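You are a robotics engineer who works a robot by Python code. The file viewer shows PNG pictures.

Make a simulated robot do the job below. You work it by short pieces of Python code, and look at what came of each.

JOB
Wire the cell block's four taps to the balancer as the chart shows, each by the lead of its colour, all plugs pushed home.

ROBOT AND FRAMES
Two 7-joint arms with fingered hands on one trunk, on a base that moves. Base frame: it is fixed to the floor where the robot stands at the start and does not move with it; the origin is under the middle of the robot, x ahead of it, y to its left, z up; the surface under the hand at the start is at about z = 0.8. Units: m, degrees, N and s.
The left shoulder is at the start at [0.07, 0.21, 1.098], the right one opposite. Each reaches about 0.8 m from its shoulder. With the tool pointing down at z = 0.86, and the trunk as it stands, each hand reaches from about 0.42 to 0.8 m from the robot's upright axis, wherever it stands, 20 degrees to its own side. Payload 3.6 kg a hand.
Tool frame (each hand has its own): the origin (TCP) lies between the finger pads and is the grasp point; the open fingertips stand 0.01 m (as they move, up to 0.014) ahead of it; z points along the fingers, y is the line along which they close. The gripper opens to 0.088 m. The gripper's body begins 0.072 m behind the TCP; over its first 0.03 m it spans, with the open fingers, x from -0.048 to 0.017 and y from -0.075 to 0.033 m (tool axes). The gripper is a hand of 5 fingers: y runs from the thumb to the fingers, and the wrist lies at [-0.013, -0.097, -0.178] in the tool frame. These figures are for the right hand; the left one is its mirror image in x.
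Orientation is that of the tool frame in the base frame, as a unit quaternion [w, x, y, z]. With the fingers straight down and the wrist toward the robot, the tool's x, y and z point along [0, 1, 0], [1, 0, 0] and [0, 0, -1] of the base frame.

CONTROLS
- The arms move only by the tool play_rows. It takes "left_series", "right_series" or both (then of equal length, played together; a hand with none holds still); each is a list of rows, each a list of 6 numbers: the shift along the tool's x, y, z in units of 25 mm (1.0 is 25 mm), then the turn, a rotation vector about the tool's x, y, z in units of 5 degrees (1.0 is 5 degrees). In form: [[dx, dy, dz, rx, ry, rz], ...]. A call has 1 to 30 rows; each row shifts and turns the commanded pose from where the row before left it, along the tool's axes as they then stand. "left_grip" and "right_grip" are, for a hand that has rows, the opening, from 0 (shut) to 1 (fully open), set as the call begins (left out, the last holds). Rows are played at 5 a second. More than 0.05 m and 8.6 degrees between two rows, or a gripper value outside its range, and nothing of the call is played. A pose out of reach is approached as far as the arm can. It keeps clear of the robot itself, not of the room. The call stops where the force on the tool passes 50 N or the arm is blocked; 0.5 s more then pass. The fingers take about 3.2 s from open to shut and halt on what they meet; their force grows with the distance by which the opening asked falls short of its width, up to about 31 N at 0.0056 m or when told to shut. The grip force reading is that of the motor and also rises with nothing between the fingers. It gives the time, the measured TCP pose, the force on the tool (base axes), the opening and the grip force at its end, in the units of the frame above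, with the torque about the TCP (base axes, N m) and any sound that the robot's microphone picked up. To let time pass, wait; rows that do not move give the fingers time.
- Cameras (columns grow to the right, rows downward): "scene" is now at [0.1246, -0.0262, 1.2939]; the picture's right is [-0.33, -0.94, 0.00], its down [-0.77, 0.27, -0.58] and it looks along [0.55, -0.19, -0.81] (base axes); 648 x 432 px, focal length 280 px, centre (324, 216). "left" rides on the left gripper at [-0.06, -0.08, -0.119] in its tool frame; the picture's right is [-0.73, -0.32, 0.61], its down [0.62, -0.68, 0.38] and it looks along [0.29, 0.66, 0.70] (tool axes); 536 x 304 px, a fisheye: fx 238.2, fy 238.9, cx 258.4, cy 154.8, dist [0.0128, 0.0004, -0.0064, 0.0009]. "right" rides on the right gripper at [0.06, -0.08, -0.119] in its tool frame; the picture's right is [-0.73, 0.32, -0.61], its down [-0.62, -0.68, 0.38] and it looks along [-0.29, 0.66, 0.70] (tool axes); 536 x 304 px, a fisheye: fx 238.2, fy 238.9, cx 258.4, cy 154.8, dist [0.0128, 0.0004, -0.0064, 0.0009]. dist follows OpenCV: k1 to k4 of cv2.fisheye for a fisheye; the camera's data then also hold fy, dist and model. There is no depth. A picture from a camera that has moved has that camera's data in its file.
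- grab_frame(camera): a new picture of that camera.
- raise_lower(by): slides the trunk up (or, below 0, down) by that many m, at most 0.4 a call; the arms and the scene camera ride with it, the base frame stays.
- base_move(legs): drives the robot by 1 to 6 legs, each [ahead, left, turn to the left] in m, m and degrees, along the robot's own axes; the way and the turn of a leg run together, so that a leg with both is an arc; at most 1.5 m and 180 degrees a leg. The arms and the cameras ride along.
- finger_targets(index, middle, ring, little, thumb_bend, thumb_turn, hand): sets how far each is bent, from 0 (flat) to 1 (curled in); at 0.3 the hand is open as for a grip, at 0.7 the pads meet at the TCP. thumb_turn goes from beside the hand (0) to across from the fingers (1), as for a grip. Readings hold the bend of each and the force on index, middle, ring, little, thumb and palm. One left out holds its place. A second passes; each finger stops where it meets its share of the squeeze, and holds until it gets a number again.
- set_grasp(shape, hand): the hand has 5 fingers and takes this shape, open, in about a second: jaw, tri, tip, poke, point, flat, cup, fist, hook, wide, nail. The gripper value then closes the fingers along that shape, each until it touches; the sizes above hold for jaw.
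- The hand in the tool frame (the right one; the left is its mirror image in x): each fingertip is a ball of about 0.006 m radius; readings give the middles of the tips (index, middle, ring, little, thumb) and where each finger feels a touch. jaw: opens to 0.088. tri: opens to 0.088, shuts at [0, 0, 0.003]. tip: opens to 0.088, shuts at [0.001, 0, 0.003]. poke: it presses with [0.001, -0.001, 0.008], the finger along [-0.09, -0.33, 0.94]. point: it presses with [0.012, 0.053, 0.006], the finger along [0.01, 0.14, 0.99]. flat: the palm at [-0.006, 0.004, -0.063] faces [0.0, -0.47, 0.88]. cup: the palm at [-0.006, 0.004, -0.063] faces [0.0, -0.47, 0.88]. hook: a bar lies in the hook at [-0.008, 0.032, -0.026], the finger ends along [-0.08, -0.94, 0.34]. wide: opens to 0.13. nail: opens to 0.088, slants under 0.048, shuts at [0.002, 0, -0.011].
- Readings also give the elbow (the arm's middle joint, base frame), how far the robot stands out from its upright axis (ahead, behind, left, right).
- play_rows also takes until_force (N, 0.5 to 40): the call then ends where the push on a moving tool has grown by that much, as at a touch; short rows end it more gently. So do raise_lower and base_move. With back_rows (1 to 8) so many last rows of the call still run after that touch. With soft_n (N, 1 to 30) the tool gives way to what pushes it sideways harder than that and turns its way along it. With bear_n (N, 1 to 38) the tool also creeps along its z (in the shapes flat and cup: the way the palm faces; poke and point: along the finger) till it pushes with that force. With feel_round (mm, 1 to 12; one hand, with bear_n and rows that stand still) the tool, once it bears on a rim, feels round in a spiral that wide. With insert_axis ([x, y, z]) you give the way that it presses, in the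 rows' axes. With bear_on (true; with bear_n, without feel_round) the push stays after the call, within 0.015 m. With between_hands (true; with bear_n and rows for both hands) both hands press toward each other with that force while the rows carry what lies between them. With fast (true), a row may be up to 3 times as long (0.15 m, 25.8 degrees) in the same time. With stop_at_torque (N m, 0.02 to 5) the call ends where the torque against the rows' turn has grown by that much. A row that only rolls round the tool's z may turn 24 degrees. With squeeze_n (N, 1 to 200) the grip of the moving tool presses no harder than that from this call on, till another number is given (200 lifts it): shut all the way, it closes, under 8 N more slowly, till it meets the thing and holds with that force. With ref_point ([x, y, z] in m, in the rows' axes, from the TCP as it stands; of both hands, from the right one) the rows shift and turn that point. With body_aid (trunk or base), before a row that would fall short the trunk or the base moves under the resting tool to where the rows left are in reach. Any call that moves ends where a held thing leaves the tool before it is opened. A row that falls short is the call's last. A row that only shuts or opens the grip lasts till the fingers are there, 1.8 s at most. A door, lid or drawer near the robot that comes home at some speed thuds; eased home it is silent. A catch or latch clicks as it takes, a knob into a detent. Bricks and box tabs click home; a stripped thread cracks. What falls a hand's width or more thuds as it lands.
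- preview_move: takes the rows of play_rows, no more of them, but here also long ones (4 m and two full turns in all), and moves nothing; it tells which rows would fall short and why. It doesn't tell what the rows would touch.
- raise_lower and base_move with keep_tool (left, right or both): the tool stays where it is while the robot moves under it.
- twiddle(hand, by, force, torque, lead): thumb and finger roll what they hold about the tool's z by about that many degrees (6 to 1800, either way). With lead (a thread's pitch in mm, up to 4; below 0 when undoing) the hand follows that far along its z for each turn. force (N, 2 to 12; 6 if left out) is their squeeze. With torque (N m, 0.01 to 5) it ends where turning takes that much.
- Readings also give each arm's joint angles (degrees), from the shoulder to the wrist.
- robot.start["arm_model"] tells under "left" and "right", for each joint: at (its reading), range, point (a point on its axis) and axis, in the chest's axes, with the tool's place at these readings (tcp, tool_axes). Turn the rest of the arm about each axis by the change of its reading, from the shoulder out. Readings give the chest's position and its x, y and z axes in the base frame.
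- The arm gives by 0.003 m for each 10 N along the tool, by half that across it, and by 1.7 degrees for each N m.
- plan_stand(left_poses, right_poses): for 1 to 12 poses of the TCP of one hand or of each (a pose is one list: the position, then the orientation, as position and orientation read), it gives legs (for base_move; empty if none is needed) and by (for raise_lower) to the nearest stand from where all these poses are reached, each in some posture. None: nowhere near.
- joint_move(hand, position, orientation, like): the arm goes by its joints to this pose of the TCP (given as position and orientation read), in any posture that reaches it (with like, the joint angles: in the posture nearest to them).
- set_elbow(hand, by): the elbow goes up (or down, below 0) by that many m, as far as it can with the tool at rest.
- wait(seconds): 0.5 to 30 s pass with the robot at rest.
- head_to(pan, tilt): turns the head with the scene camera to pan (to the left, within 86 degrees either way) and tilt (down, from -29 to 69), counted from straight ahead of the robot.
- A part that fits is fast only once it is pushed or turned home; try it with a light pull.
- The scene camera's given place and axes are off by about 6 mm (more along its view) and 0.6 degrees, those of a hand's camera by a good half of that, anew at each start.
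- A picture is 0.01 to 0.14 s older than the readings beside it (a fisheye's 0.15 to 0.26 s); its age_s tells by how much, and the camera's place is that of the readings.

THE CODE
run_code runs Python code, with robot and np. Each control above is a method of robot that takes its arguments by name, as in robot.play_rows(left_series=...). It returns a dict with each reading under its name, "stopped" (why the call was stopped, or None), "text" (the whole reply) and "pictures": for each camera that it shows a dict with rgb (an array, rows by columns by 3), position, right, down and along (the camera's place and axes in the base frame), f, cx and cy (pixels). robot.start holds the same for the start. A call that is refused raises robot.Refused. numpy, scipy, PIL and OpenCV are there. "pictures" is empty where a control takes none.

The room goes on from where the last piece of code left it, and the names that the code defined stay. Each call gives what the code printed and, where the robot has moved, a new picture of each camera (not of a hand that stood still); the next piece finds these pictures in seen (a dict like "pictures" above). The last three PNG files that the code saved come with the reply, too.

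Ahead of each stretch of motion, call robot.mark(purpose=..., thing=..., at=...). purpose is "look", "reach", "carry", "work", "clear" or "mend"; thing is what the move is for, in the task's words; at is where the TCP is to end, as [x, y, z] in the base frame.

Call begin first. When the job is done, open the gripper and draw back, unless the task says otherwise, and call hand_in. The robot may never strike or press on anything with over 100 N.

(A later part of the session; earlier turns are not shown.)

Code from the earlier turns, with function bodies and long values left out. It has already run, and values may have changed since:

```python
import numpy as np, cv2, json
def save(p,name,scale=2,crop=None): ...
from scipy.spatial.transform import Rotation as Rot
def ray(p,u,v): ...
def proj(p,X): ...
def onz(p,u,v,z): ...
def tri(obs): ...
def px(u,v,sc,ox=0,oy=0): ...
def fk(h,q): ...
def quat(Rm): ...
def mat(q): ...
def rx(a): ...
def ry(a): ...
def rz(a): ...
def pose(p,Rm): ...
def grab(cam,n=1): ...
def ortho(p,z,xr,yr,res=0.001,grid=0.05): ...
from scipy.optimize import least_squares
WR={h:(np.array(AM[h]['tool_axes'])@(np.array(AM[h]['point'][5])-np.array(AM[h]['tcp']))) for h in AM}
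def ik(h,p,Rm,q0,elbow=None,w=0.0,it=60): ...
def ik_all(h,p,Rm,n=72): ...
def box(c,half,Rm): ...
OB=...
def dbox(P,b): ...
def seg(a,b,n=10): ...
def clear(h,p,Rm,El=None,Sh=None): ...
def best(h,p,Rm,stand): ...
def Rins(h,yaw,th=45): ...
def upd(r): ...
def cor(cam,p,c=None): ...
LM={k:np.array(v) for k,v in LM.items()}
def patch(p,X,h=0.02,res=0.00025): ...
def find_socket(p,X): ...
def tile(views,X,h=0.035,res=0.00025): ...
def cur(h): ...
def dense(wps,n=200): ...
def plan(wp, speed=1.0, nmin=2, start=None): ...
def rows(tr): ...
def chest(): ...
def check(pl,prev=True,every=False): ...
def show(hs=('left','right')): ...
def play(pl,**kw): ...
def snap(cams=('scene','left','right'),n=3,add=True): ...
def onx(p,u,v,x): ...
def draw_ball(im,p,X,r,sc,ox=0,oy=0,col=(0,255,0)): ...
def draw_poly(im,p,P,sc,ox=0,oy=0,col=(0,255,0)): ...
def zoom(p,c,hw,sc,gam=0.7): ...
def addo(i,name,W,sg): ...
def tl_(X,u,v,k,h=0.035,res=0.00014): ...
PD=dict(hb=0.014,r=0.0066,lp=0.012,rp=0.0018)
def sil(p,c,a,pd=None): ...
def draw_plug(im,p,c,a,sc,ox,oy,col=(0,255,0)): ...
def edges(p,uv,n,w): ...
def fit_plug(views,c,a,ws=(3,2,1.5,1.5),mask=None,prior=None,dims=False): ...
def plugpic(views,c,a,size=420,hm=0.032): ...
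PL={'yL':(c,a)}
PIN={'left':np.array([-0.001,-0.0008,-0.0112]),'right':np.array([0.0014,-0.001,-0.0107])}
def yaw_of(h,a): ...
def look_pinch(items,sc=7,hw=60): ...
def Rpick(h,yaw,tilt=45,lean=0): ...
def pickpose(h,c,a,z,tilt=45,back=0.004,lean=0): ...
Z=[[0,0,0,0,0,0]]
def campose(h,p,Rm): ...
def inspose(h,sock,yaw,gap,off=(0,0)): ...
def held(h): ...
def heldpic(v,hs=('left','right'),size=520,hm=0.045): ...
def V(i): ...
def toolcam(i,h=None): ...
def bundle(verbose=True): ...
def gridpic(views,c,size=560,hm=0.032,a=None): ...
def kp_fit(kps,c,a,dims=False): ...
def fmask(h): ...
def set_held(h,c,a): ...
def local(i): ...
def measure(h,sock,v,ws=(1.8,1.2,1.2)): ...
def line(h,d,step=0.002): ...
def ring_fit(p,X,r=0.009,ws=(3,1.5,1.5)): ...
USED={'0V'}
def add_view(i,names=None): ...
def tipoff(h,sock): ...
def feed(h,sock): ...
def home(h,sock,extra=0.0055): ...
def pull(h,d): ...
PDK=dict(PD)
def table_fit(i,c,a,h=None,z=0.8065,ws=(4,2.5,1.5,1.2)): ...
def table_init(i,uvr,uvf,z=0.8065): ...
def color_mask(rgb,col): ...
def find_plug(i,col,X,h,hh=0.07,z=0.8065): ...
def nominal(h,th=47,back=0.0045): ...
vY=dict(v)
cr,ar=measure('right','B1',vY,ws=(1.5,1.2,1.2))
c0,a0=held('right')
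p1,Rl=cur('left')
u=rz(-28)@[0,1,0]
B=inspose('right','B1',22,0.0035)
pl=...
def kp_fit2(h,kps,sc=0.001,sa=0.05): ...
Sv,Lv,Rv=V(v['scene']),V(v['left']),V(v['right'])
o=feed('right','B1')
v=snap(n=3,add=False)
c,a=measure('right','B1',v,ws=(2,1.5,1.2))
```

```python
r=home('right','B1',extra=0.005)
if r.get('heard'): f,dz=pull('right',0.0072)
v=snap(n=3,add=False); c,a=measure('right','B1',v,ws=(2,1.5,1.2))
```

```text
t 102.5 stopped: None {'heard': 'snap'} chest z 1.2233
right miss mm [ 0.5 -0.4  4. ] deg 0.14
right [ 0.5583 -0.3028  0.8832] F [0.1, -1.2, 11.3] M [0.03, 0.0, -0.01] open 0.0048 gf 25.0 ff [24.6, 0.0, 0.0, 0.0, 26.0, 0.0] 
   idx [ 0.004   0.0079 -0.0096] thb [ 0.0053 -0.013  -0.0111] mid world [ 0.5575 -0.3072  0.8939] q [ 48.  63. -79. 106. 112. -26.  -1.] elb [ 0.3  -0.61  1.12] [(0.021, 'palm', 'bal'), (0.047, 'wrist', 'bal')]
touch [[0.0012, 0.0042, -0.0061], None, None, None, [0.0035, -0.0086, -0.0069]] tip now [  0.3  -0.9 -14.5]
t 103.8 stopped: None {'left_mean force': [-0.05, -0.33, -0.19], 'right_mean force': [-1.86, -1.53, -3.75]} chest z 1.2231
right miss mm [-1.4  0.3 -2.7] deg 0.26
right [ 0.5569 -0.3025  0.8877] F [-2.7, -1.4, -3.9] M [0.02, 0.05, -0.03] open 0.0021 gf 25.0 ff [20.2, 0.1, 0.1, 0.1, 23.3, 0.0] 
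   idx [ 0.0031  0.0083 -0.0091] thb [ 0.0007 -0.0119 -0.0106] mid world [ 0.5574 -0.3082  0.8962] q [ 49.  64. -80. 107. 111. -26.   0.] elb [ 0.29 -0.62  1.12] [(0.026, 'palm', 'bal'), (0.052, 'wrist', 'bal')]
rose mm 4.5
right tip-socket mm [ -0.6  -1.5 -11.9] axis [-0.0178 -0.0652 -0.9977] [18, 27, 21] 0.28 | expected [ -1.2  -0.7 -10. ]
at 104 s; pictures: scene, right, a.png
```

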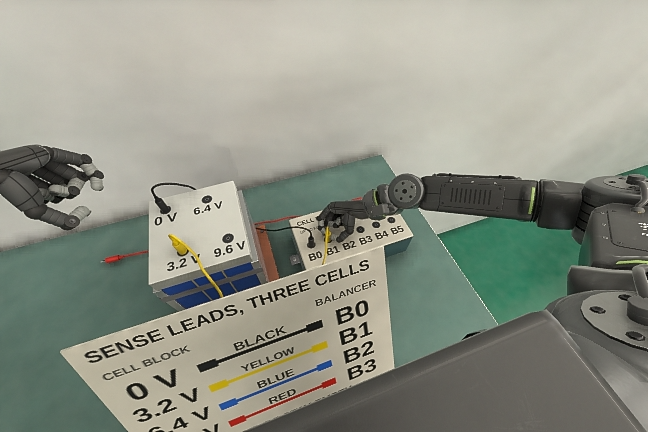

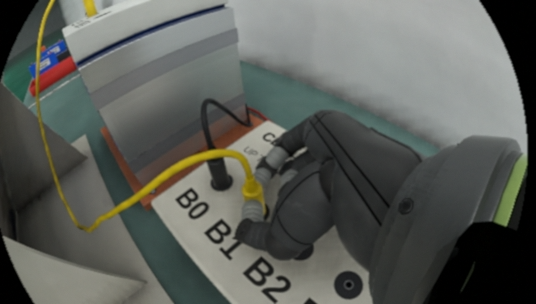

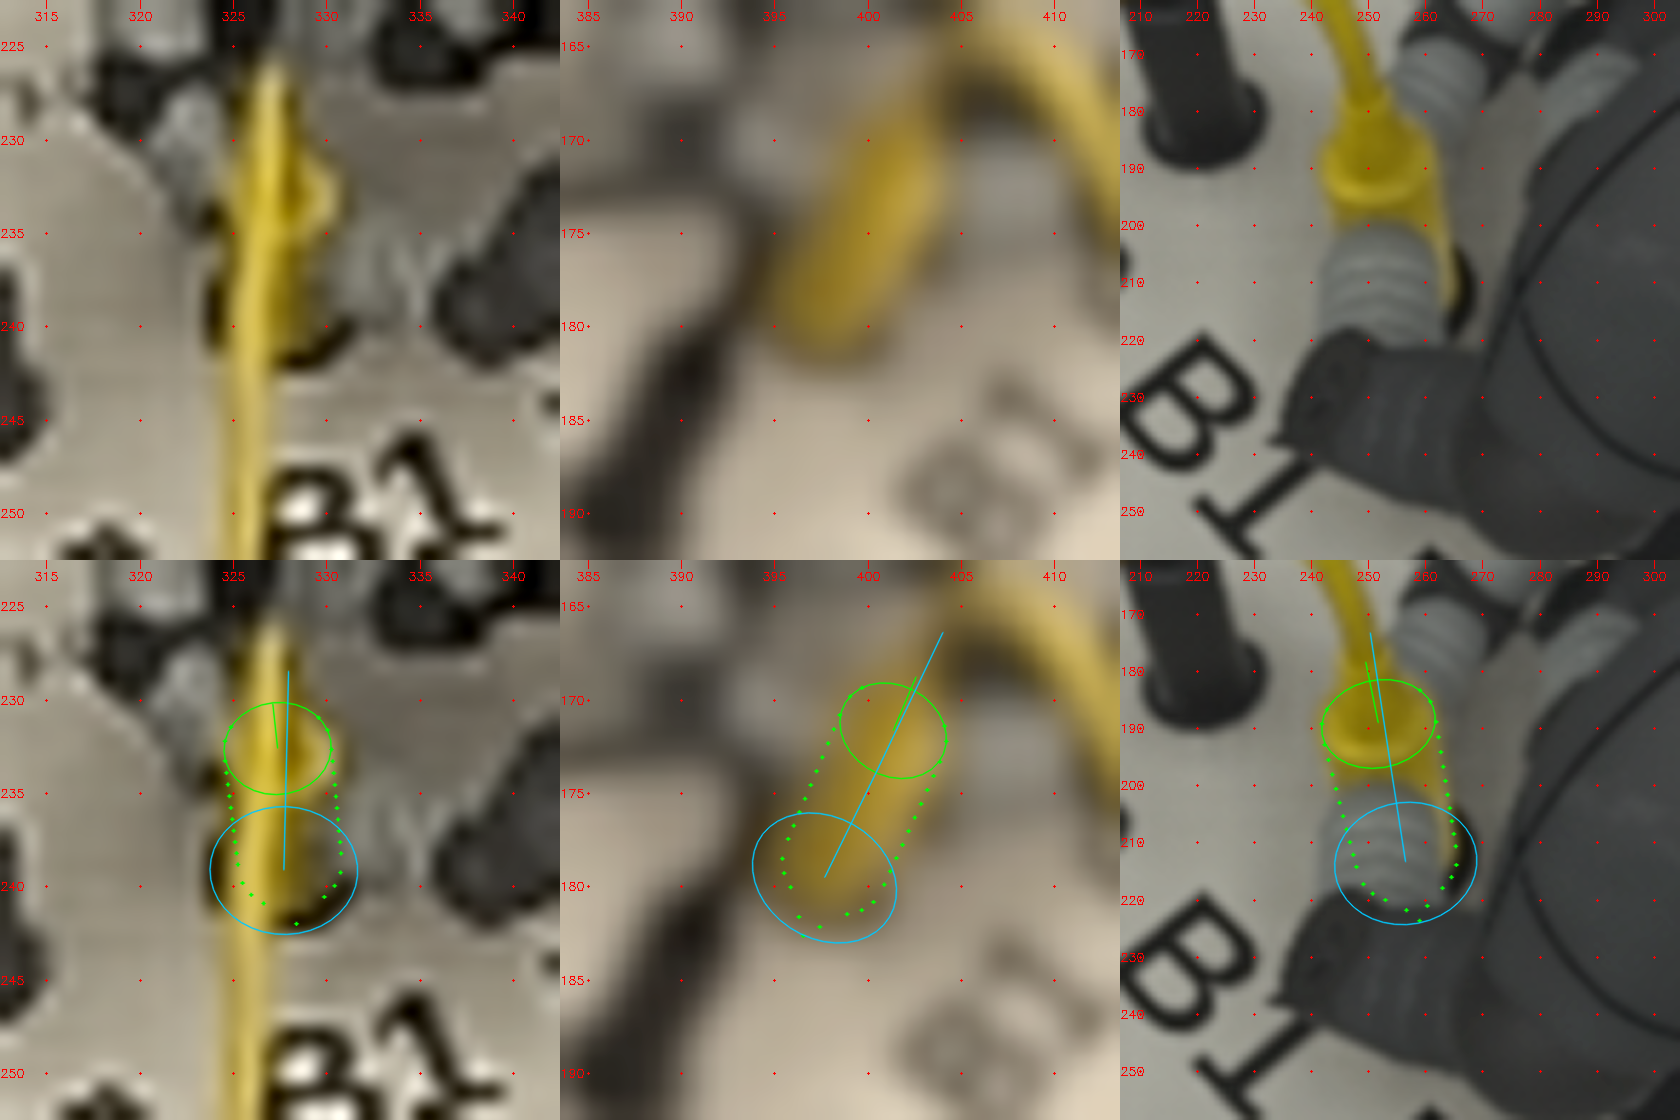

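```python
robot.mark(purpose='work',thing='yellow plug in B1, pressed home again',at=[0.558,-0.303,0.883])
r=play(line('right',[0.0003,0,-0.0072],0.002),until_force=20,squeeze_n=25)
v2=snap(n=3,add=False); c,a=measure('right','B1',v2,ws=(2,1.5,1.2))
# how high do the black plugs stand?
PDs=dict(PD); PD.update(PDK)
for k,ids in(('B0',(70,64,69,v['right'],v2['right'])),('0V',(64,42,68))):
    c0=LM[k]+[0,0,PD['hb']]; vs=[V(i) for i in ids]
    cc,aa,n,e=fit_plug(vs,c0,[0,0,-1],ws=(2,1.5,1.2),mask=lambda j,p,P,uv,K:(K==0)&(P[:,2]>c0[2]-0.006)|(K==2),prior=lambda c,a:np.r_[(c-c0)[:2]/0.0005,a[:2]/0.03]); print(k,(cc-c0)*1000,aa,n,e)
    save(plugpic(vs[:4],c0,np.array([0,0,-1.])),'b.png' if k=='B0' else 'c.png',1)
PD.update(PDs)
```

```text
t 105.5 stopped: None {} chest z 1.2228
right miss mm [-0.2  0.6  4.3] deg 0.36
right [ 0.557  -0.3019  0.8848] F [-5.4, 0.0, 14.6] M [-0.07, 0.08, -0.01] open 0.0038 gf 25.2 ff [25.3, 0.0, 0.0, 0.0, 29.3, 0.1] 
   idx [ 0.004   0.0076 -0.0097] thb [ 0.0011 -0.0125 -0.0122] mid world [ 0.5569 -0.3081  0.8945] q [ 48.  63. -79. 106. 112. -26.  -1.] elb [ 0.29 -0.62  1.12] [(0.023, 'palm', 'bal'), (0.049, 'wrist', 'bal')]
right tip-socket mm [ -2.1  -1.7 -13.5] axis [-0.049  -0.0587 -0.9971] [22, 22, 20] 0.27 | expected [ -0.9  -0.  -12.9]
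B0 [-0.0826  0.1018 -0.4056] [ 0.0012 -0.0099 -1.    ] [18, 14, 18, 17, 18] 0.29246538521895893
0V [-0.1909 -0.2307  1.4892] [-0.0027  0.0079 -1.    ] [20, 14, 20] 0.11247559683543668
at 106 s; pictures: scene, a.png, b.png, c.png
```

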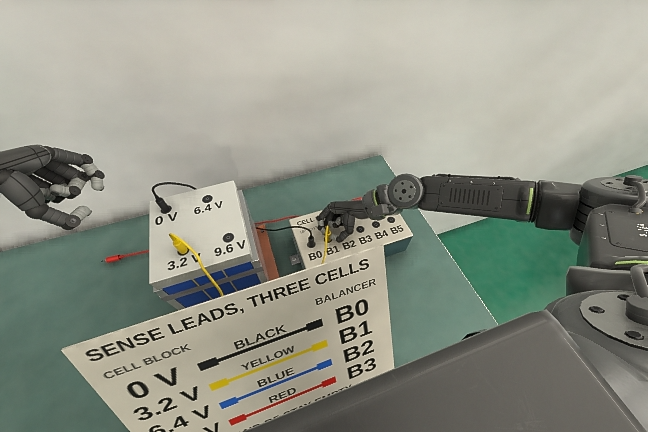

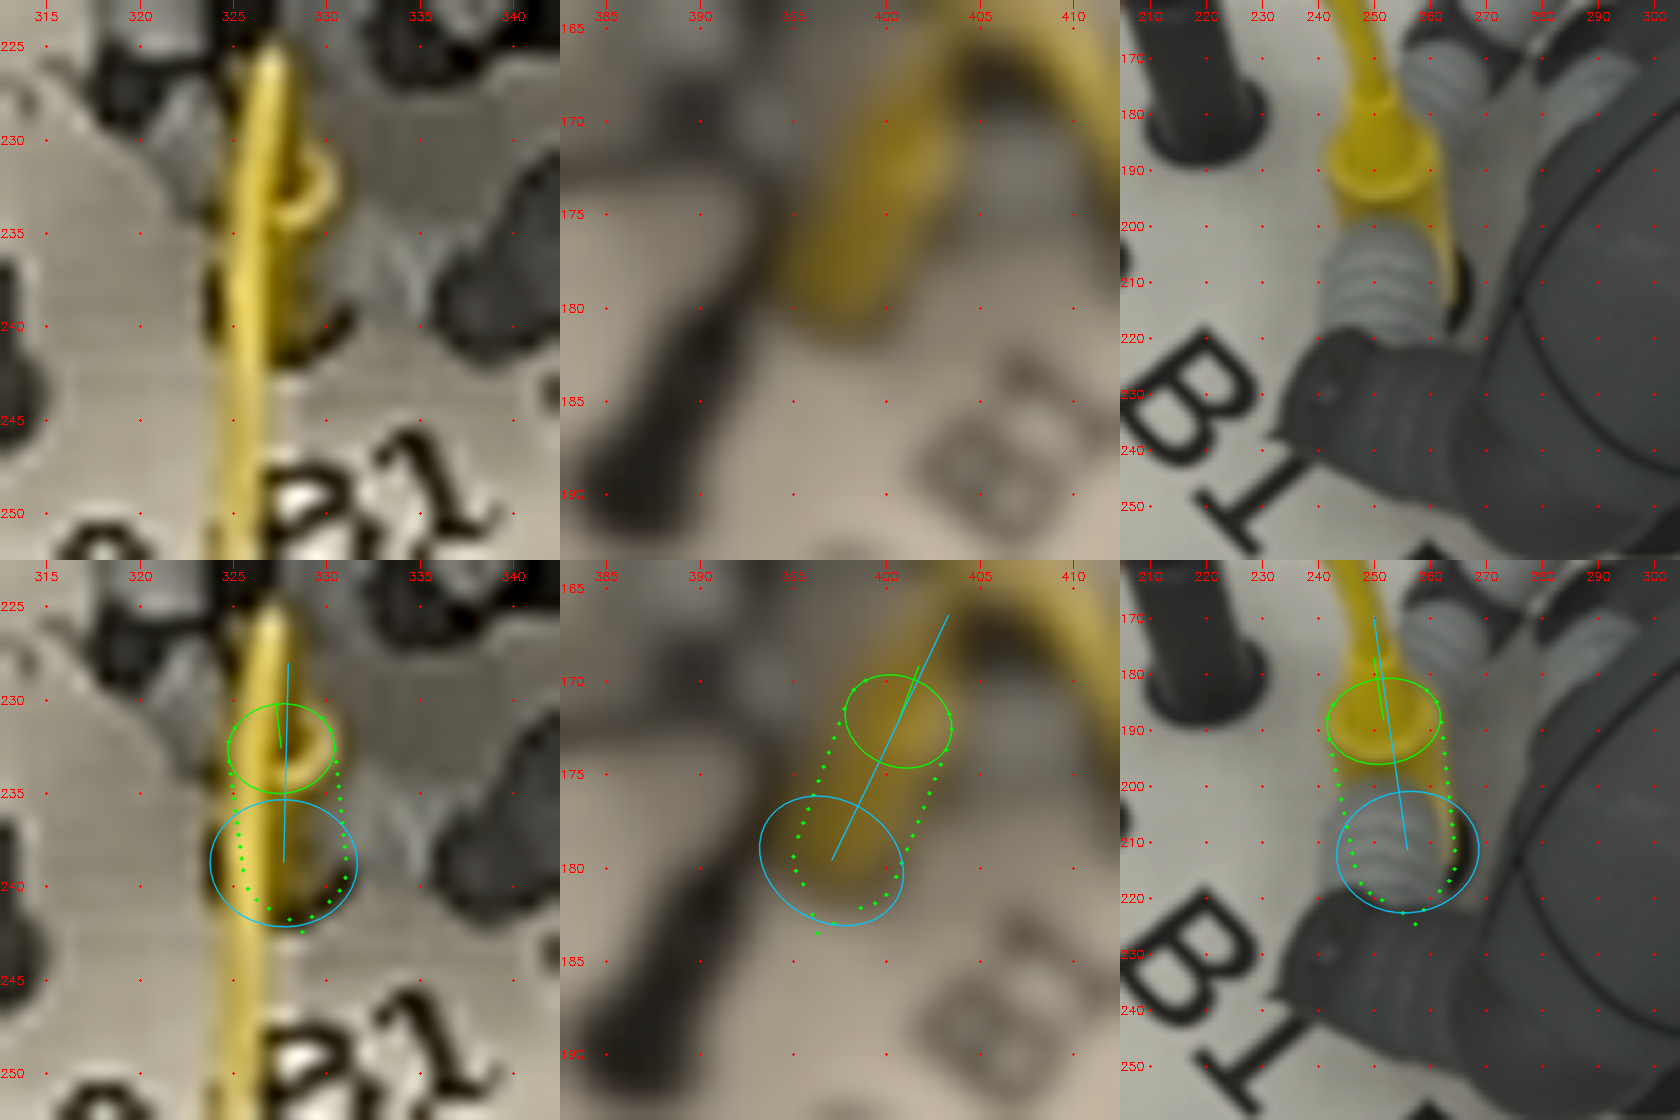

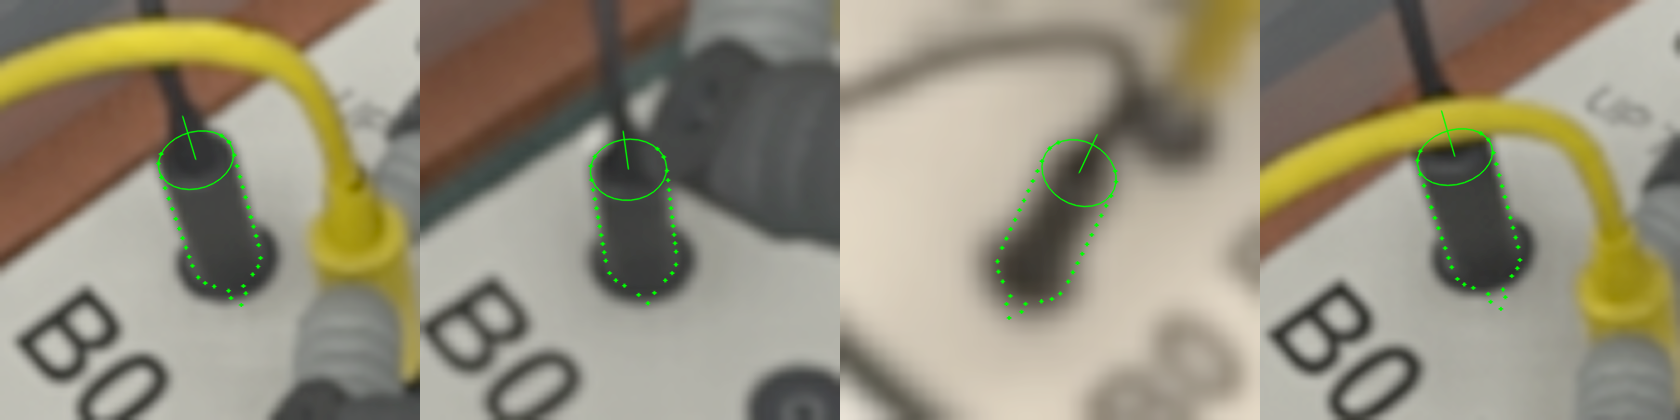

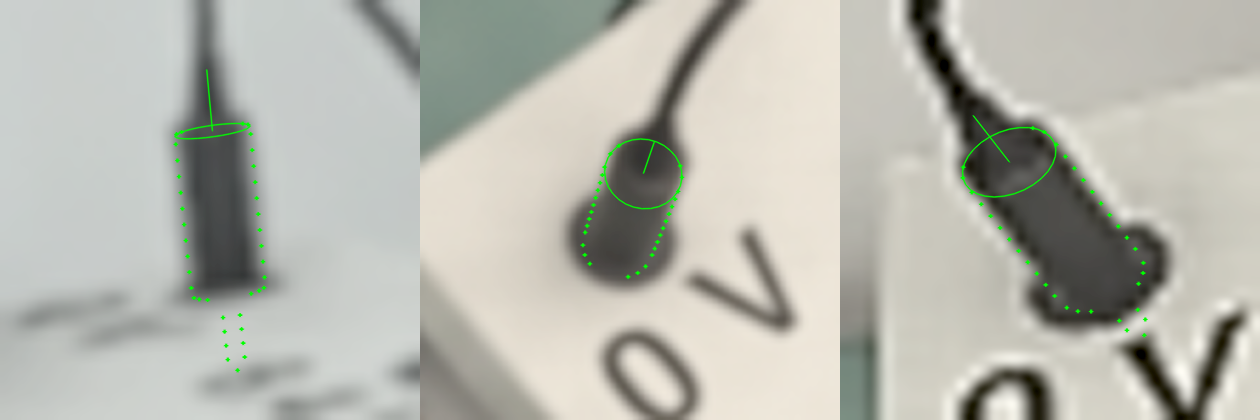

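```python
USED.add('B1')
PL['bL']=table_fit(0,*table_init(0,px(468,192,12,155,325),px(245,245,12,155,325)))
PL['bR']=table_fit(0,*table_init(0,px(375,730-480,12,485,238),px(535,693-480,12,485,238)))
p=V(0)
BL,BR=onz(p,*px(546,808,2.5),0.801),onz(p,*px(1110,668,2.5),0.801)
TLc=tri([(V(0),*px(375,366,2.5)),(V(1),*px(1135,851,3)),(V(6),*px(146,877,2.5))]); TRc=tri([(V(0),*px(1141,248,2.5)),(V(2),*px(610,657,3)),(V(6),*px(959,616,2.5))])
print(BL,BR,TLc,TRc,'table front',onz(p,*px(1427,650,2.5),0.8),onz(p,*px(0,1022,2.5),0.8),onz(p,*px(527,888,2.5),0.8))
ey=(BL-BR+TLc[0]-TRc[0])/2; ez=(TLc[0]-BL+TRc[0]-BR)/2; hy,hz=np.linalg.norm(ey)/2,np.linalg.norm(ez)/2; ey/=2*hy; ez-=ey*(ez@ey); ez/=np.linalg.norm(ez)
OB['chart']=box((BL+BR+TLc[0]+TRc[0])/4+np.cross(ey,ez)*0.002,[0.002,hy,hz],np.c_[np.cross(ey,ez),ey,ez])
OB['block']=box([0.609,-0.072,0.902],[0.093,0.087,0.102],rz(-5.3)); OB['bal']=box([0.566,-0.368,0.836],[0.066,0.127,0.036],rz(-5.3))
def clear(h,p,Rm,El=None,Sh=None):
    sg=1 if h=='right' else -1; W=p+Rm@WR[h]; fl=Rm@np.array([0,.6,.8]); T=lambda L:np.array([p+Rm@np.array([sg*x,y,z]) for x,y,z in L])
    parts={'wrist':(seg(W,W+fl*0.075,4),0.042),'cam':(T([(0.063,-0.086,-0.126)]),0.022),
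           'palm':(T([(0.002,-0.025,-0.08),(-0.03,-0.02,-0.09),(-0.03,0.012,-0.07),(0.003,0.016,-0.072)]),0.018),
           'index':(T(seg([0.008,0.024,-0.068],[0.002,0.040,-0.036],4)),0.009)}
    if El is not None:
        parts['fore']=(seg(El,W),0.042); parts['upper']=(seg(Sh,El),0.055)
    res=[]
    for n,(P,r) in parts.items():
        for o,b in OB.items(): res.append((round(float(dbox(P,b).min()-r),3),n,o))
    res.sort(); return res
for tilt in(38,42,47): print(tilt,clear('left',*pickpose('left',*PL['bL'],0.808,tilt,0.005))[:3],clear('right',*pickpose('right',*PL['bR'],0.808,tilt,0.005))[:3])
for back in(0.2,0.25,0.3,0.35,0.4):
  for zc in(1.12,1.22,1.32):
    st=(0.149-back*0.9954,-0.13+back*0.0958,-5.5,zc); row=[]
    for h,k in(('left','bL'),('right','bR')):
        o=best(h,*pickpose(h,*PL[k],0.808,45,0.005),st); b=max(o,key=lambda x:x[1]) if o else None
        row.append((len(o),round(b[1]),b[2].round().astype(int).tolist()) if o else None)
    print(back,zc,row)
```

```text
fit [0.2869 0.1608 0.8065] [ 0.1021  0.9948 -0.004 ] [30] 0.24
fit [ 0.2303 -0.4684  0.8065] [-0.0423 -0.9991  0.0022] [29] 0.26
[0.3015 0.1072 0.801 ] [ 0.2634 -0.3157  0.801 ] (array([0.4519, 0.0931, 1.0629]), [0.0004, 0.0003, 0.0006]) (array([ 0.412 , -0.327 ,  1.0629]), [0.0001, 0.0007, 0.0007]) table front [ 0.1947 -0.5595  0.8   ] [0.2849 0.4249 0.8   ] [0.2554 0.1253 0.8   ]
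38 [(0.01, 'index', 'chart'), (0.013, 'palm', 'chart'), (0.018, 'index', 'table')] [(0.019, 'index', 'table'), (0.037, 'palm', 'table'), (0.065, 'wrist', 'table')]
42 [(0.007, 'index', 'chart'), (0.011, 'palm', 'chart'), (0.017, 'index', 'table')] [(0.017, 'index', 'table'), (0.034, 'palm', 'table'), (0.061, 'wrist', 'table')]
47 [(0.004, 'index', 'chart'), (0.009, 'palm', 'chart'), (0.015, 'index', 'table')] [(0.016, 'index', 'table'), (0.031, 'palm', 'table'), (0.056, 'wrist', 'table')]
0.2 1.12 [None, None]
0.2 1.22 [(6, 17, [-34, -1, -4, 127, -48, -57, -1]), (10, 17, [-34, 0, 2, 127, -39, -52, -7])]
0.2 1.32 [(14, 29, [-29, 6, -9, 105, -57, -52, 23]), (21, 31, [-30, 8, -5, 105, -52, -46, 19])]
0.25 1.12 [(2, 5, [-19, -1, -4, 138, -40, -76, -19]), (4, 6, [-20, 1, 2, 138, -31, -73, -24])]
0.25 1.22 [(6, 22, [-24, -1, -3, 121, -45, -59, -4]), (12, 23, [-24, 1, 2, 121, -38, -56, -10])]
0.25 1.32 [(14, 28, [-21, 6, -9, 99, -53, -53, 19]), (17, 31, [-21, 8, -5, 100, -49, -48, 15])]
0.3 1.12 [(2, 4, [-9, -2, -4, 130, -39, -77, -20]), (6, 11, [-9, -8, 7, 130, -33, -70, -33])]
0.3 1.22 [(5, 20, [-14, -1, -3, 114, -44, -61, -6]), (12, 24, [-14, 1, 2, 114, -37, -57, -11])]
0.3 1.32 [(16, 27, [-12, 5, -9, 92, -51, -54, 17]), (21, 31, [-12, 8, -6, 93, -46, -49, 13])]
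0.35 1.12 [(2, 4, [0, -2, -3, 120, 141, 77, 160]), (6, 11, [0, -7, 7, 121, -34, -70, -32])]
0.35 1.22 [(7, 20, [-5, -2, -2, 105, -43, -61, -7]), (16, 23, [-5, 1, 1, 105, -37, -58, -12])]
0.35 1.32 [(25, 28, [-3, 5, -9, 83, -50, -53, 16]), (22, 31, [-3, 8, -7, 84, -45, -49, 12])]
0.4 1.12 [(4, 5, [9, -2, -2, 110, 141, 76, 161]), (10, 12, [9, -7, 7, 110, -35, -69, -31])]
0.4 1.22 [(9, 20, [4, -2, -2, 95, -43, -61, -6]), (22, 24, [4, 1, 1, 95, -37, -57, -11])]
0.4 1.32 [(26, 27, [7, 4, -9, 72, -50, -52, 17]), (25, 30, [7, 7, -7, 73, -45, -47, 13])]
at 106 s; pictures: none, as the robot has not moved
```

```python
robot.mark(purpose='clear',thing='yellow plug in B1',at=[0.57,-0.47,0.97])
r=play(line('right',[0,0,0.0055],0.003))
r=upd(robot.play_rows(right_series=Z,right_grip=0.024/0.088))
p2,Rr=cur('right'); u=rz(22)@[0,-1,0]
pl=plan({'right':[(p2+0.025*u+[0,0,0.014],Rr),([0.575,-0.48,0.96],Rpick('right',5,-15))]},speed=0.7); check(pl,prev=False); r=play(pl)
v=snap(n=3)
robot.mark(purpose='reach',thing='blue lead, both plugs',at=[0.287,0.165,0.81])
r=upd(robot.raise_lower(by=0.10)); print(r['stopped'])
r=upd(robot.base_move(legs=[[-0.34,0,0]])); print(r['stopped'],r['robot x, y, heading']); show()
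v=snap(n=3)
cL,aL=PL['bL']; cR,aR=PL['bR']
pl=plan({'left':[([0.27,0.14,1.04],Rpick('left',-10,15)),pickpose('left',cL+[-0.004,0.004,0],aL,0.85,44,0.005)],
         'right':[([0.232,-0.465,0.96],Rpick('right',0,20)),pickpose('right',cR,aR,0.85,46,0.005)]},speed=0.9)
check(pl)
```

```text
t 106.2 stopped: None {} chest z 1.2228
right miss mm [-0.1  0.3 -5.1] deg 0.26
right [ 0.5569 -0.3016  0.8852] F [-2.6, -1.2, 3.0] M [0.01, -0.04, 0.05] open 0.0039 gf 24.7 ff [23.8, 0.0, 0.1, 0.0, 26.4, 0.1] 
   idx [ 0.0026  0.0091 -0.0087] thb [ 0.0011 -0.0125 -0.0122] mid world [ 0.5576 -0.3076  0.8941] q [ 48.  63. -79. 107. 111. -26.  -0.] elb [ 0.3  -0.62  1.12] [(0.025, 'palm', 'bal'), (0.031, 'index', 'bal')]
right 11 rows; end q [ 60.  84. -76. 116.  76. -37.  29.] elbow [ 0.22 -0.65  1.2 ] err 0.0000 [((0.024, 0), ('palm', 'bal')), ((0.03, 0), ('index', 'bal')), ((0.048, 0), ('wrist', 'bal')), ((0.076, 0), ('cam', 'chart'))]
t 111.2 stopped: None {} chest z 1.2227
right miss mm [ 1.6 -1.  -0.6] deg 0.24
right [ 0.5766 -0.481   0.9594] F [-1.0, -0.7, 0.3] M [-0.02, -0.03, 0.02] open 0.0254 gf 0.0 ff [0.1, 0.0, 0.0, 0.0, 0.0, 0.1] 
   idx [ 0.0005  0.0185 -0.0106] thb [ 0.0015 -0.0187 -0.0119] mid world [ 0.5767 -0.483   0.9705] q [ 56.  85. -73. 117.  77. -38.  29.] elb [ 0.22 -0.65  1.2 ] [(0.114, 'index', 'bal'), (0.132, 'palm', 'bal')]
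view 80 scene ['6.4', '9.6', 'B2', 'B3', 'B4', 'B5']
view 81 left ['6.4', '9.6', 'B3', 'B4', 'B5']
view 82 right ['B2', 'B3', 'B4', 'B5']
None
None [-0.1883, -0.0984, -5.3]
left [0.2454 0.0308 1.2505] F [-0.3, -0.1, -0.3] M [0.06, 0.02, 0.03] open 0.0263 gf 0.1 ff [0.1, 0.1, 0.0, 0.1, 0.1, 0.0] 
   idx [-0.0018  0.0194 -0.0104] thb [-0.0013 -0.0197 -0.0109] mid world [0.2466 0.0346 1.2605] q [104.  79. -89. 132.  97. -53.  51.] elb [0.02 0.39 1.34] [(0.261, 'index', 'chart'), (0.272, 'palm', 'chart')]
right [ 0.243  -0.4491  1.0579] F [1.1, -0.4, -0.1] M [0.01, 0.0, 0.02] open 0.0254 gf 0.0 ff [0.0, 0.0, 0.0, 0.0, 0.0, 0.1] 
   idx [ 0.0005  0.0185 -0.0106] thb [ 0.0015 -0.0187 -0.0119] mid world [ 0.2431 -0.4511  1.069 ] q [ 60.  85. -76. 117.  77. -37.  29.] elb [-0.11 -0.62  1.3 ] [(0.17, 'index', 'chart'), (0.195, 'palm', 'chart')]
view 83 scene ['6.4', '9.6', 'B4', 'B5']
view 84 left ['6.4', '9.6']
view 85 right ['B2', 'B3', 'B4']
left 18 rows; end q [  76.   29. -146.   97.   20.  -81.  100.] elbow [0.18 0.21 1.23] err 0.0113 [((0.027, 18), ('index', 'chart')), ((0.035, 18), ('palm', 'chart')), ((0.058, 18), ('index', 'table')), ((0.074, 18), ('palm', 'table'))]
right 18 rows; end q [ 40.  47. -92.  96.  -8. -81.  63.] elbow [-0.01 -0.53  1.15] err 0.0038 [((0.058, 18), ('index', 'table')), ((0.073, 18), ('palm', 'table')), ((0.09, 18), ('cam', 'table')), ((0.097, 18), ('wrist', 'table'))]
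every row is in reach
at 116 s; pictures: scene, right, left
```

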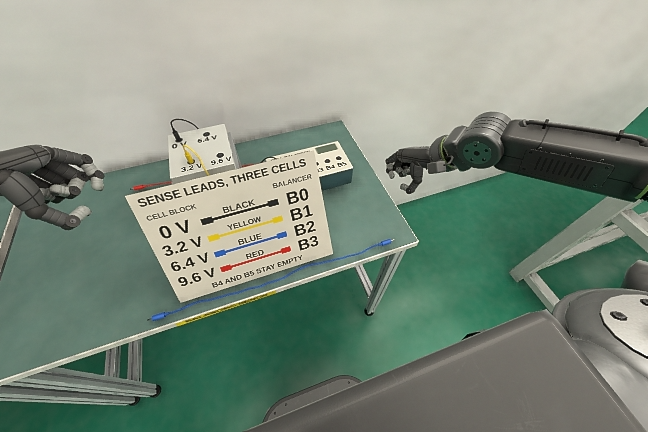

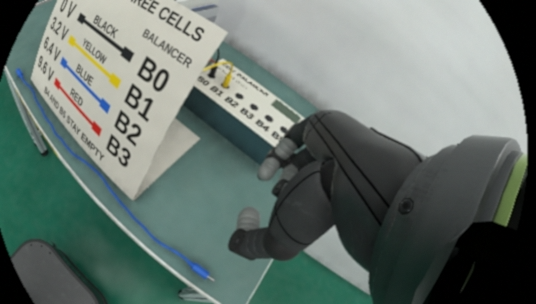

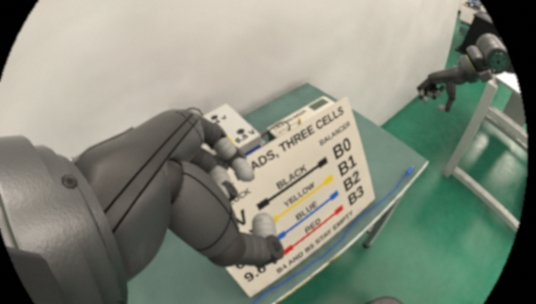

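```python
for i in v.values(): local(i)
print(table_fit(v['right'],*PL['bR']),table_fit(v['scene'],*PL['bL'],ws=(2,1.5,1.2)))
W_={'left':[([0.265,0.14,1.0],Rpick('left',-10,12)),pickpose('left',cL+[-0.004,0.004,0],aL,0.84,43,0.005)],
    'right':[([0.232,-0.465,0.94],Rpick('right',0,15)),pickpose('right',cR,aR,0.84,45,0.005)]}
pl=plan(W_,speed=0.9)
full={'left':pl['left']+[pickpose('left',cL,aL,0.808,45,0.005)],'right':pl['right']+[pickpose('right',cR,aR,0.808,47,0.005)]}
t=robot.preview_move(**{h+'_series':rows(tr) for h,tr in full.items()})['text']; print(t.split('\n')[0])
if t.startswith('every row'):
    r=play(pl)
    v=snap(('left','right'),add=False)
    PL['bL']=find_plug(v['left'],'b',cL,'left',0.04); PL['bR']=find_plug(v['right'],'b',cR,'right',0.04)
    save(np.hstack([plugpic([V(v['left'])],*PL['bL']),plugpic([V(v['right'])],*PL['bR'])]),'b.png',1)
```

```text
fit [ 0.2311 -0.4715  0.8065] [-0.0817 -0.9967 -0.0003] [30] 0.24
fit [0.2862 0.1595 0.8065] [-0.0663  0.9978 -0.0009] [26] 0.26
(array([ 0.2311, -0.4715,  0.8065]), array([-0.0817, -0.9967, -0.0003])) (array([0.2862, 0.1595, 0.8065]), array([-0.0663,  0.9978, -0.0009]))
every row is in reach
t 120.7 stopped: None {} chest z 1.3229
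left miss mm [-1.  -1.9  1.7] deg 0.23
right miss mm [ 0.7 -1.8  2.4] deg 0.23
left [0.283  0.1662 0.8342] F [-1.0, 0.0, 0.0] M [0.02, -0.01, 0.0] open 0.0263 gf 0.1 ff [0.0, 0.0, 0.0, 0.0, 0.0, 0.0] 
   idx [-0.0018  0.0194 -0.0104] thb [-0.0013 -0.0197 -0.0109] mid world [0.282  0.1579 0.841 ] q [  74.   30. -144.   96.   18.  -81.   99.] elb [0.17 0.22 1.22] [(0.023, 'index', 'chart'), (0.032, 'palm', 'chart')]
right [ 0.2318 -0.4737  0.8358] F [-0.2, -0.4, 0.4] M [0.0, -0.03, -0.03] open 0.0255 gf 0.0 ff [0.0, 0.0, 0.1, 0.0, 0.0, 0.0] 
   idx [ 0.0023  0.0178 -0.0113] thb [ 0.0015 -0.0187 -0.0119] mid world [ 0.2317 -0.4641  0.8427] q [ 40.  47. -93.  95.  -8. -80.  65.] elb [-0.01 -0.53  1.15] [(0.051, 'index', 'table'), (0.067, 'palm', 'table')]
fit [0.2872 0.1586 0.8065] [0.1112 0.9938 0.0071] [35] 0.15
fit [ 0.2301 -0.4718  0.8064] [-0.077 -0.997  0.001] [35] 0.11
at 121 s; pictures: scene, right, left, b.png
```

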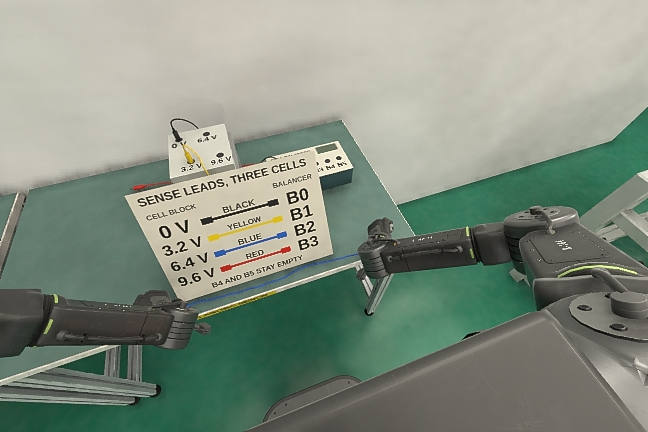

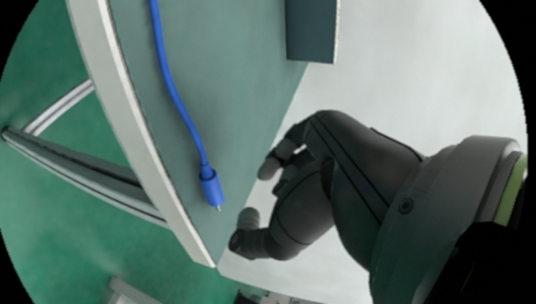

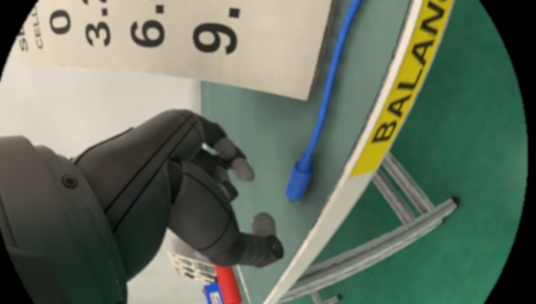

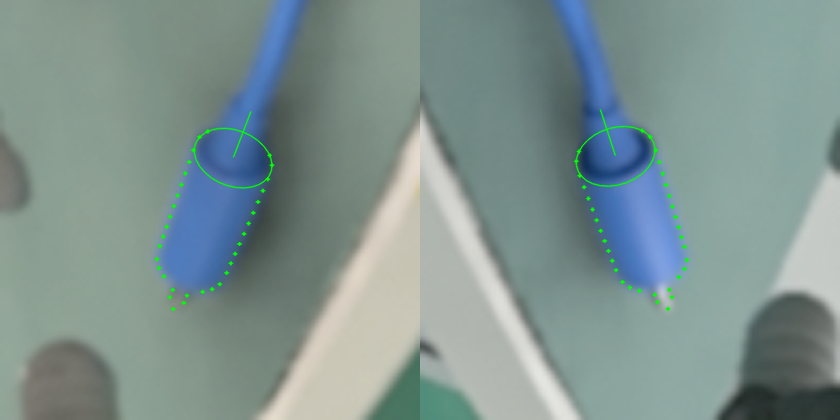

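```python
def plane_img(p,O,ex,ey,w,h,res):
    A,B=np.meshgrid(np.arange(0,w,res),np.arange(0,h,res)); uv=proj(p,np.array(O)+A[...,None]*ex+B[...,None]*ey).astype(np.float32); return cv2.remap(p['rgb'],uv[...,0],uv[...,1],cv2.INTER_CUBIC)
ex=rz(-5.25)@[0,-1,0]; O=np.array([0.2554,0.1253,0.81])-ex*0.02
save(np.vstack([plane_img(V(i),O,ex,np.array([0,0,-1.]),0.36,0.05,0.00025) for i in(83,85,v['left'],v['right'])]),'a.png',1)
print(clear('left',*pickpose('left',*PL['bL'],0.808,44,0.005))[:3], onz(V(v['left']),308,100,0.801))
```

```text
[(0.004, 'index', 'chart'), (0.01, 'palm', 'chart'), (0.016, 'index', 'table')] [0.305  0.1072 0.801 ]
at 121 s; pictures: a.png
```

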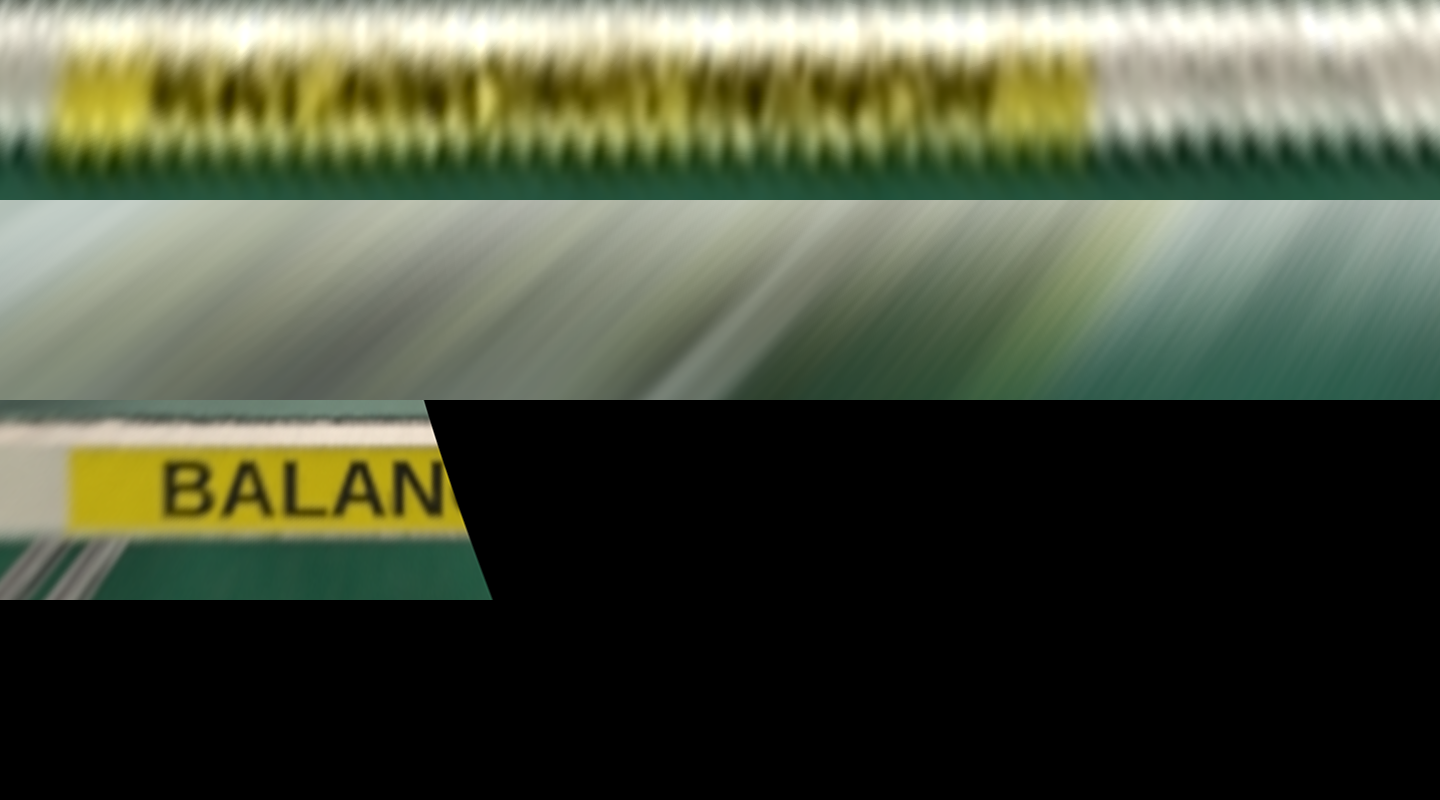

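```python
cL,aL=PL['bL']; cR,aR=PL['bR']; cLs=cL+[-0.0015,0,0]
r=play(plan({'left':[pickpose('left',cLs,aL,0.82,44,0.0055),pickpose('left',cLs,aL,0.808,44,0.0055)],'right':[pickpose('right',cR,aR,0.82,47,0.005),pickpose('right',cR,aR,0.808,47,0.005)]},speed=0.2),until_force=4,left_grip=0.023/0.088)
def check_close(items):
    global v,r
    v=snap(tuple(h for h,k in items),add=False); ok=True
    for h,k in items:
        PL[k]=table_fit(v[h],*PL[k],h); p,Rm=cur(h); d=p+Rm@PIN[h]-PL[k][0]; a=PL[k][1]; print(h,'back %.4f side %.4f up %.4f'%(-d@a,d@np.cross(a,[0,0,1]),d[2])); ok&=0.003<-d@a<0.008 and abs(d[2])<0.003
    save(np.hstack([plugpic([V(v[h])],*PL[k]) for h,k in items]),'b.png',1)
    if ok:
        r=upd(robot.play_rows(**{h+'_series':Z for h,k in items},**{h+'_grip':0 for h,k in items},squeeze_n=10)); show([h for h,k in items])
    return ok
print(check_close((('left','bL'),('right','bR'))))
```

```text
t 123.0 stopped: None {} chest z 1.3234
left miss mm [-0.9 -0.2  0.4] deg 0.17
right miss mm [-0.1  0.8 -1.4] deg 0.15
left [0.2859 0.1613 0.801 ] F [-0.2, -0.2, 2.7] M [-0.02, -0.02, -0.02] open 0.0228 gf 0.0 ff [1.7, 0.0, 0.0, 0.0, 0.9, 0.1] 
   idx [-0.0019  0.0179 -0.0106] thb [-0.0013 -0.0184 -0.012 ] mid world [0.2847 0.1524 0.808 ] q [  62.   32. -131.   87.   11.  -80.   91.] elb [0.15 0.23 1.18] [(0.005, 'index', 'chart'), (0.012, 'palm', 'chart')]
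right [ 0.2307 -0.4748  0.8003] F [0.5, -0.1, -1.3] M [0.0, -0.02, 0.0] open 0.0255 gf 0.1 ff [0.0, 0.0, 0.1, 0.0, 0.0, 0.1] 
   idx [ 0.0023  0.0178 -0.0113] thb [ 0.0015 -0.0187 -0.0119] mid world [ 0.231  -0.465   0.8068] q [ 38.  42. -94.  84.  -9. -79.  68.] elb [-0.01 -0.51  1.13] [(0.014, 'index', 'table'), (0.029, 'palm', 'table')]
fit [0.2892 0.1631 0.8064] [0.054  0.9985 0.0066] [25] 0.11
left back 0.0104 side -0.0045 up 0.0019
fit [ 0.2318 -0.4718  0.8064] [-0.0728 -0.9973  0.0034] [25] 0.1
right back 0.0057 side 0.0019 up 0.0001
False
at 123 s; pictures: scene, right, left, b.png
```

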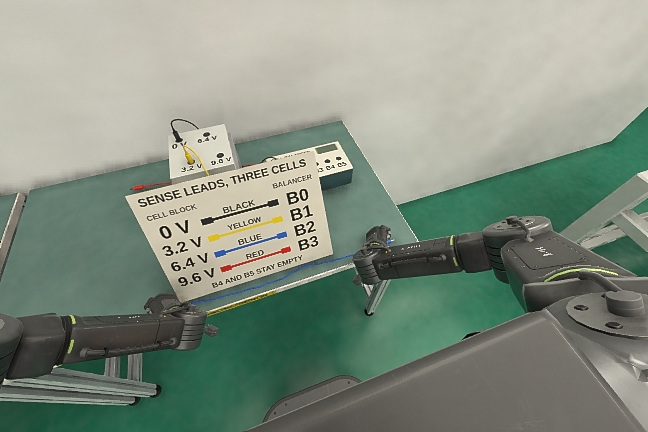

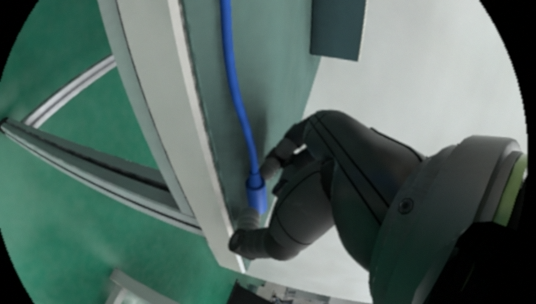

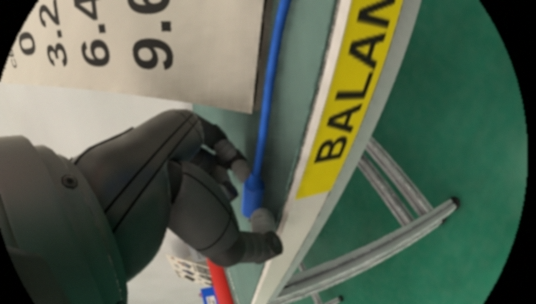

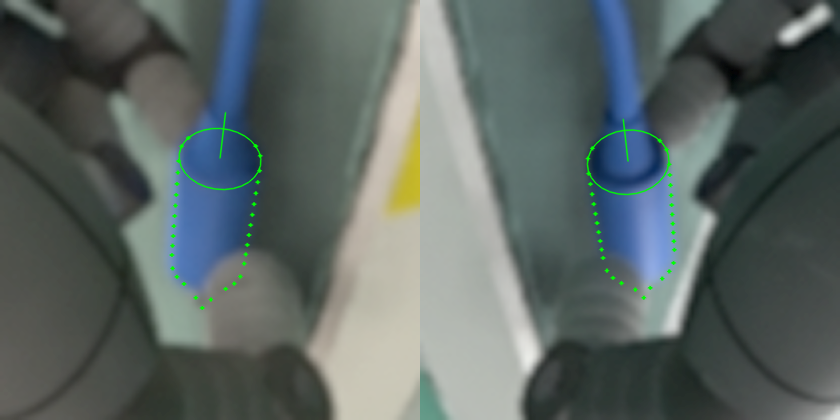

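```python
r=upd(robot.play_rows(left_series=Z,right_series=Z,left_grip=0,right_grip=0,squeeze_n=10)); show()
v=look_pinch((('left',None),('right',None)),5)
nominal('left',49);nominal('right',47)
(p1,Rl),(p2,Rr)=cur('left'),cur('right')
pl=plan({'left':[(p1+[-0.004,0,0.05],Rpick('left',-8,38)),([0.285,0.125,1.02],Rpick('left',-14,8)),([0.31,0.04,1.20],Rpick('left',-25,-22))],
         'right':[(p2+[0,0.012,0.05],Rpick('right',-3,41)),([0.245,-0.44,1.02],Rpick('right',2,10)),([0.28,-0.47,1.20],Rpick('right',8,-18))]},speed=0.85)
print([round(float(np.linalg.norm(a[0]-b[0])),3) for a,b in zip(pl['left'],pl['right'])]); check(pl)
```

```text
left [0.2863 0.1611 0.8014] F [1.1, -0.5, 4.8] M [-0.02, 0.01, 0.0] open 0.0088 gf 10.2 ff [12.4, 0.0, 0.1, 0.0, 10.1, 0.0] 
   idx [-0.0036  0.0102 -0.0105] thb [-0.0018 -0.0121 -0.012 ] mid world [0.2843 0.1515 0.8076] q [  62.   32. -131.   87.   11.  -80.   91.] elb [0.15 0.23 1.18] [(0.005, 'index', 'chart'), (0.012, 'palm', 'chart')]
right [ 0.2304 -0.4748  0.8024] F [1.0, -1.1, 3.7] M [0.02, -0.02, -0.02] open 0.0081 gf 10.3 ff [12.6, 0.1, 0.0, 0.1, 8.8, 0.0] 
   idx [ 0.0039  0.0093 -0.01  ] thb [ 0.0021 -0.012  -0.0117] mid world [ 0.2299 -0.4647  0.8076] q [ 38.  42. -94.  85.  -9. -79.  68.] elb [-0.01 -0.51  1.13] [(0.017, 'index', 'table'), (0.031, 'palm', 'table')]
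[0.638, 0.636, 0.631, 0.626, 0.62, 0.612, 0.603, 0.593, 0.583, 0.574, 0.566, 0.559, 0.552, 0.545, 0.538, 0.531, 0.524, 0.518, 0.513, 0.511]
left 19 rows; end q [ 117.   69. -115.  118.   97.  -44.   36.] elbow [0.06 0.37 1.37] err 0.0000 [((0.005, 0), ('index', 'chart')), ((0.012, 0), ('palm', 'chart')), ((0.017, 0), ('index', 'table')), ((0.033, 0), ('palm', 'table'))]
right 19 rows; end q [ 73.  80. -63. 106.  98. -61.  16.] elbow [-0.09 -0.62  1.31] err 0.0000 [((0.017, 0), ('index', 'table')), ((0.031, 0), ('palm', 'table')), ((0.055, 0), ('wrist', 'table')), ((0.057, 0), ('cam', 'table'))]
every row is in reach
at 125 s; pictures: scene, right, left, a.png
```

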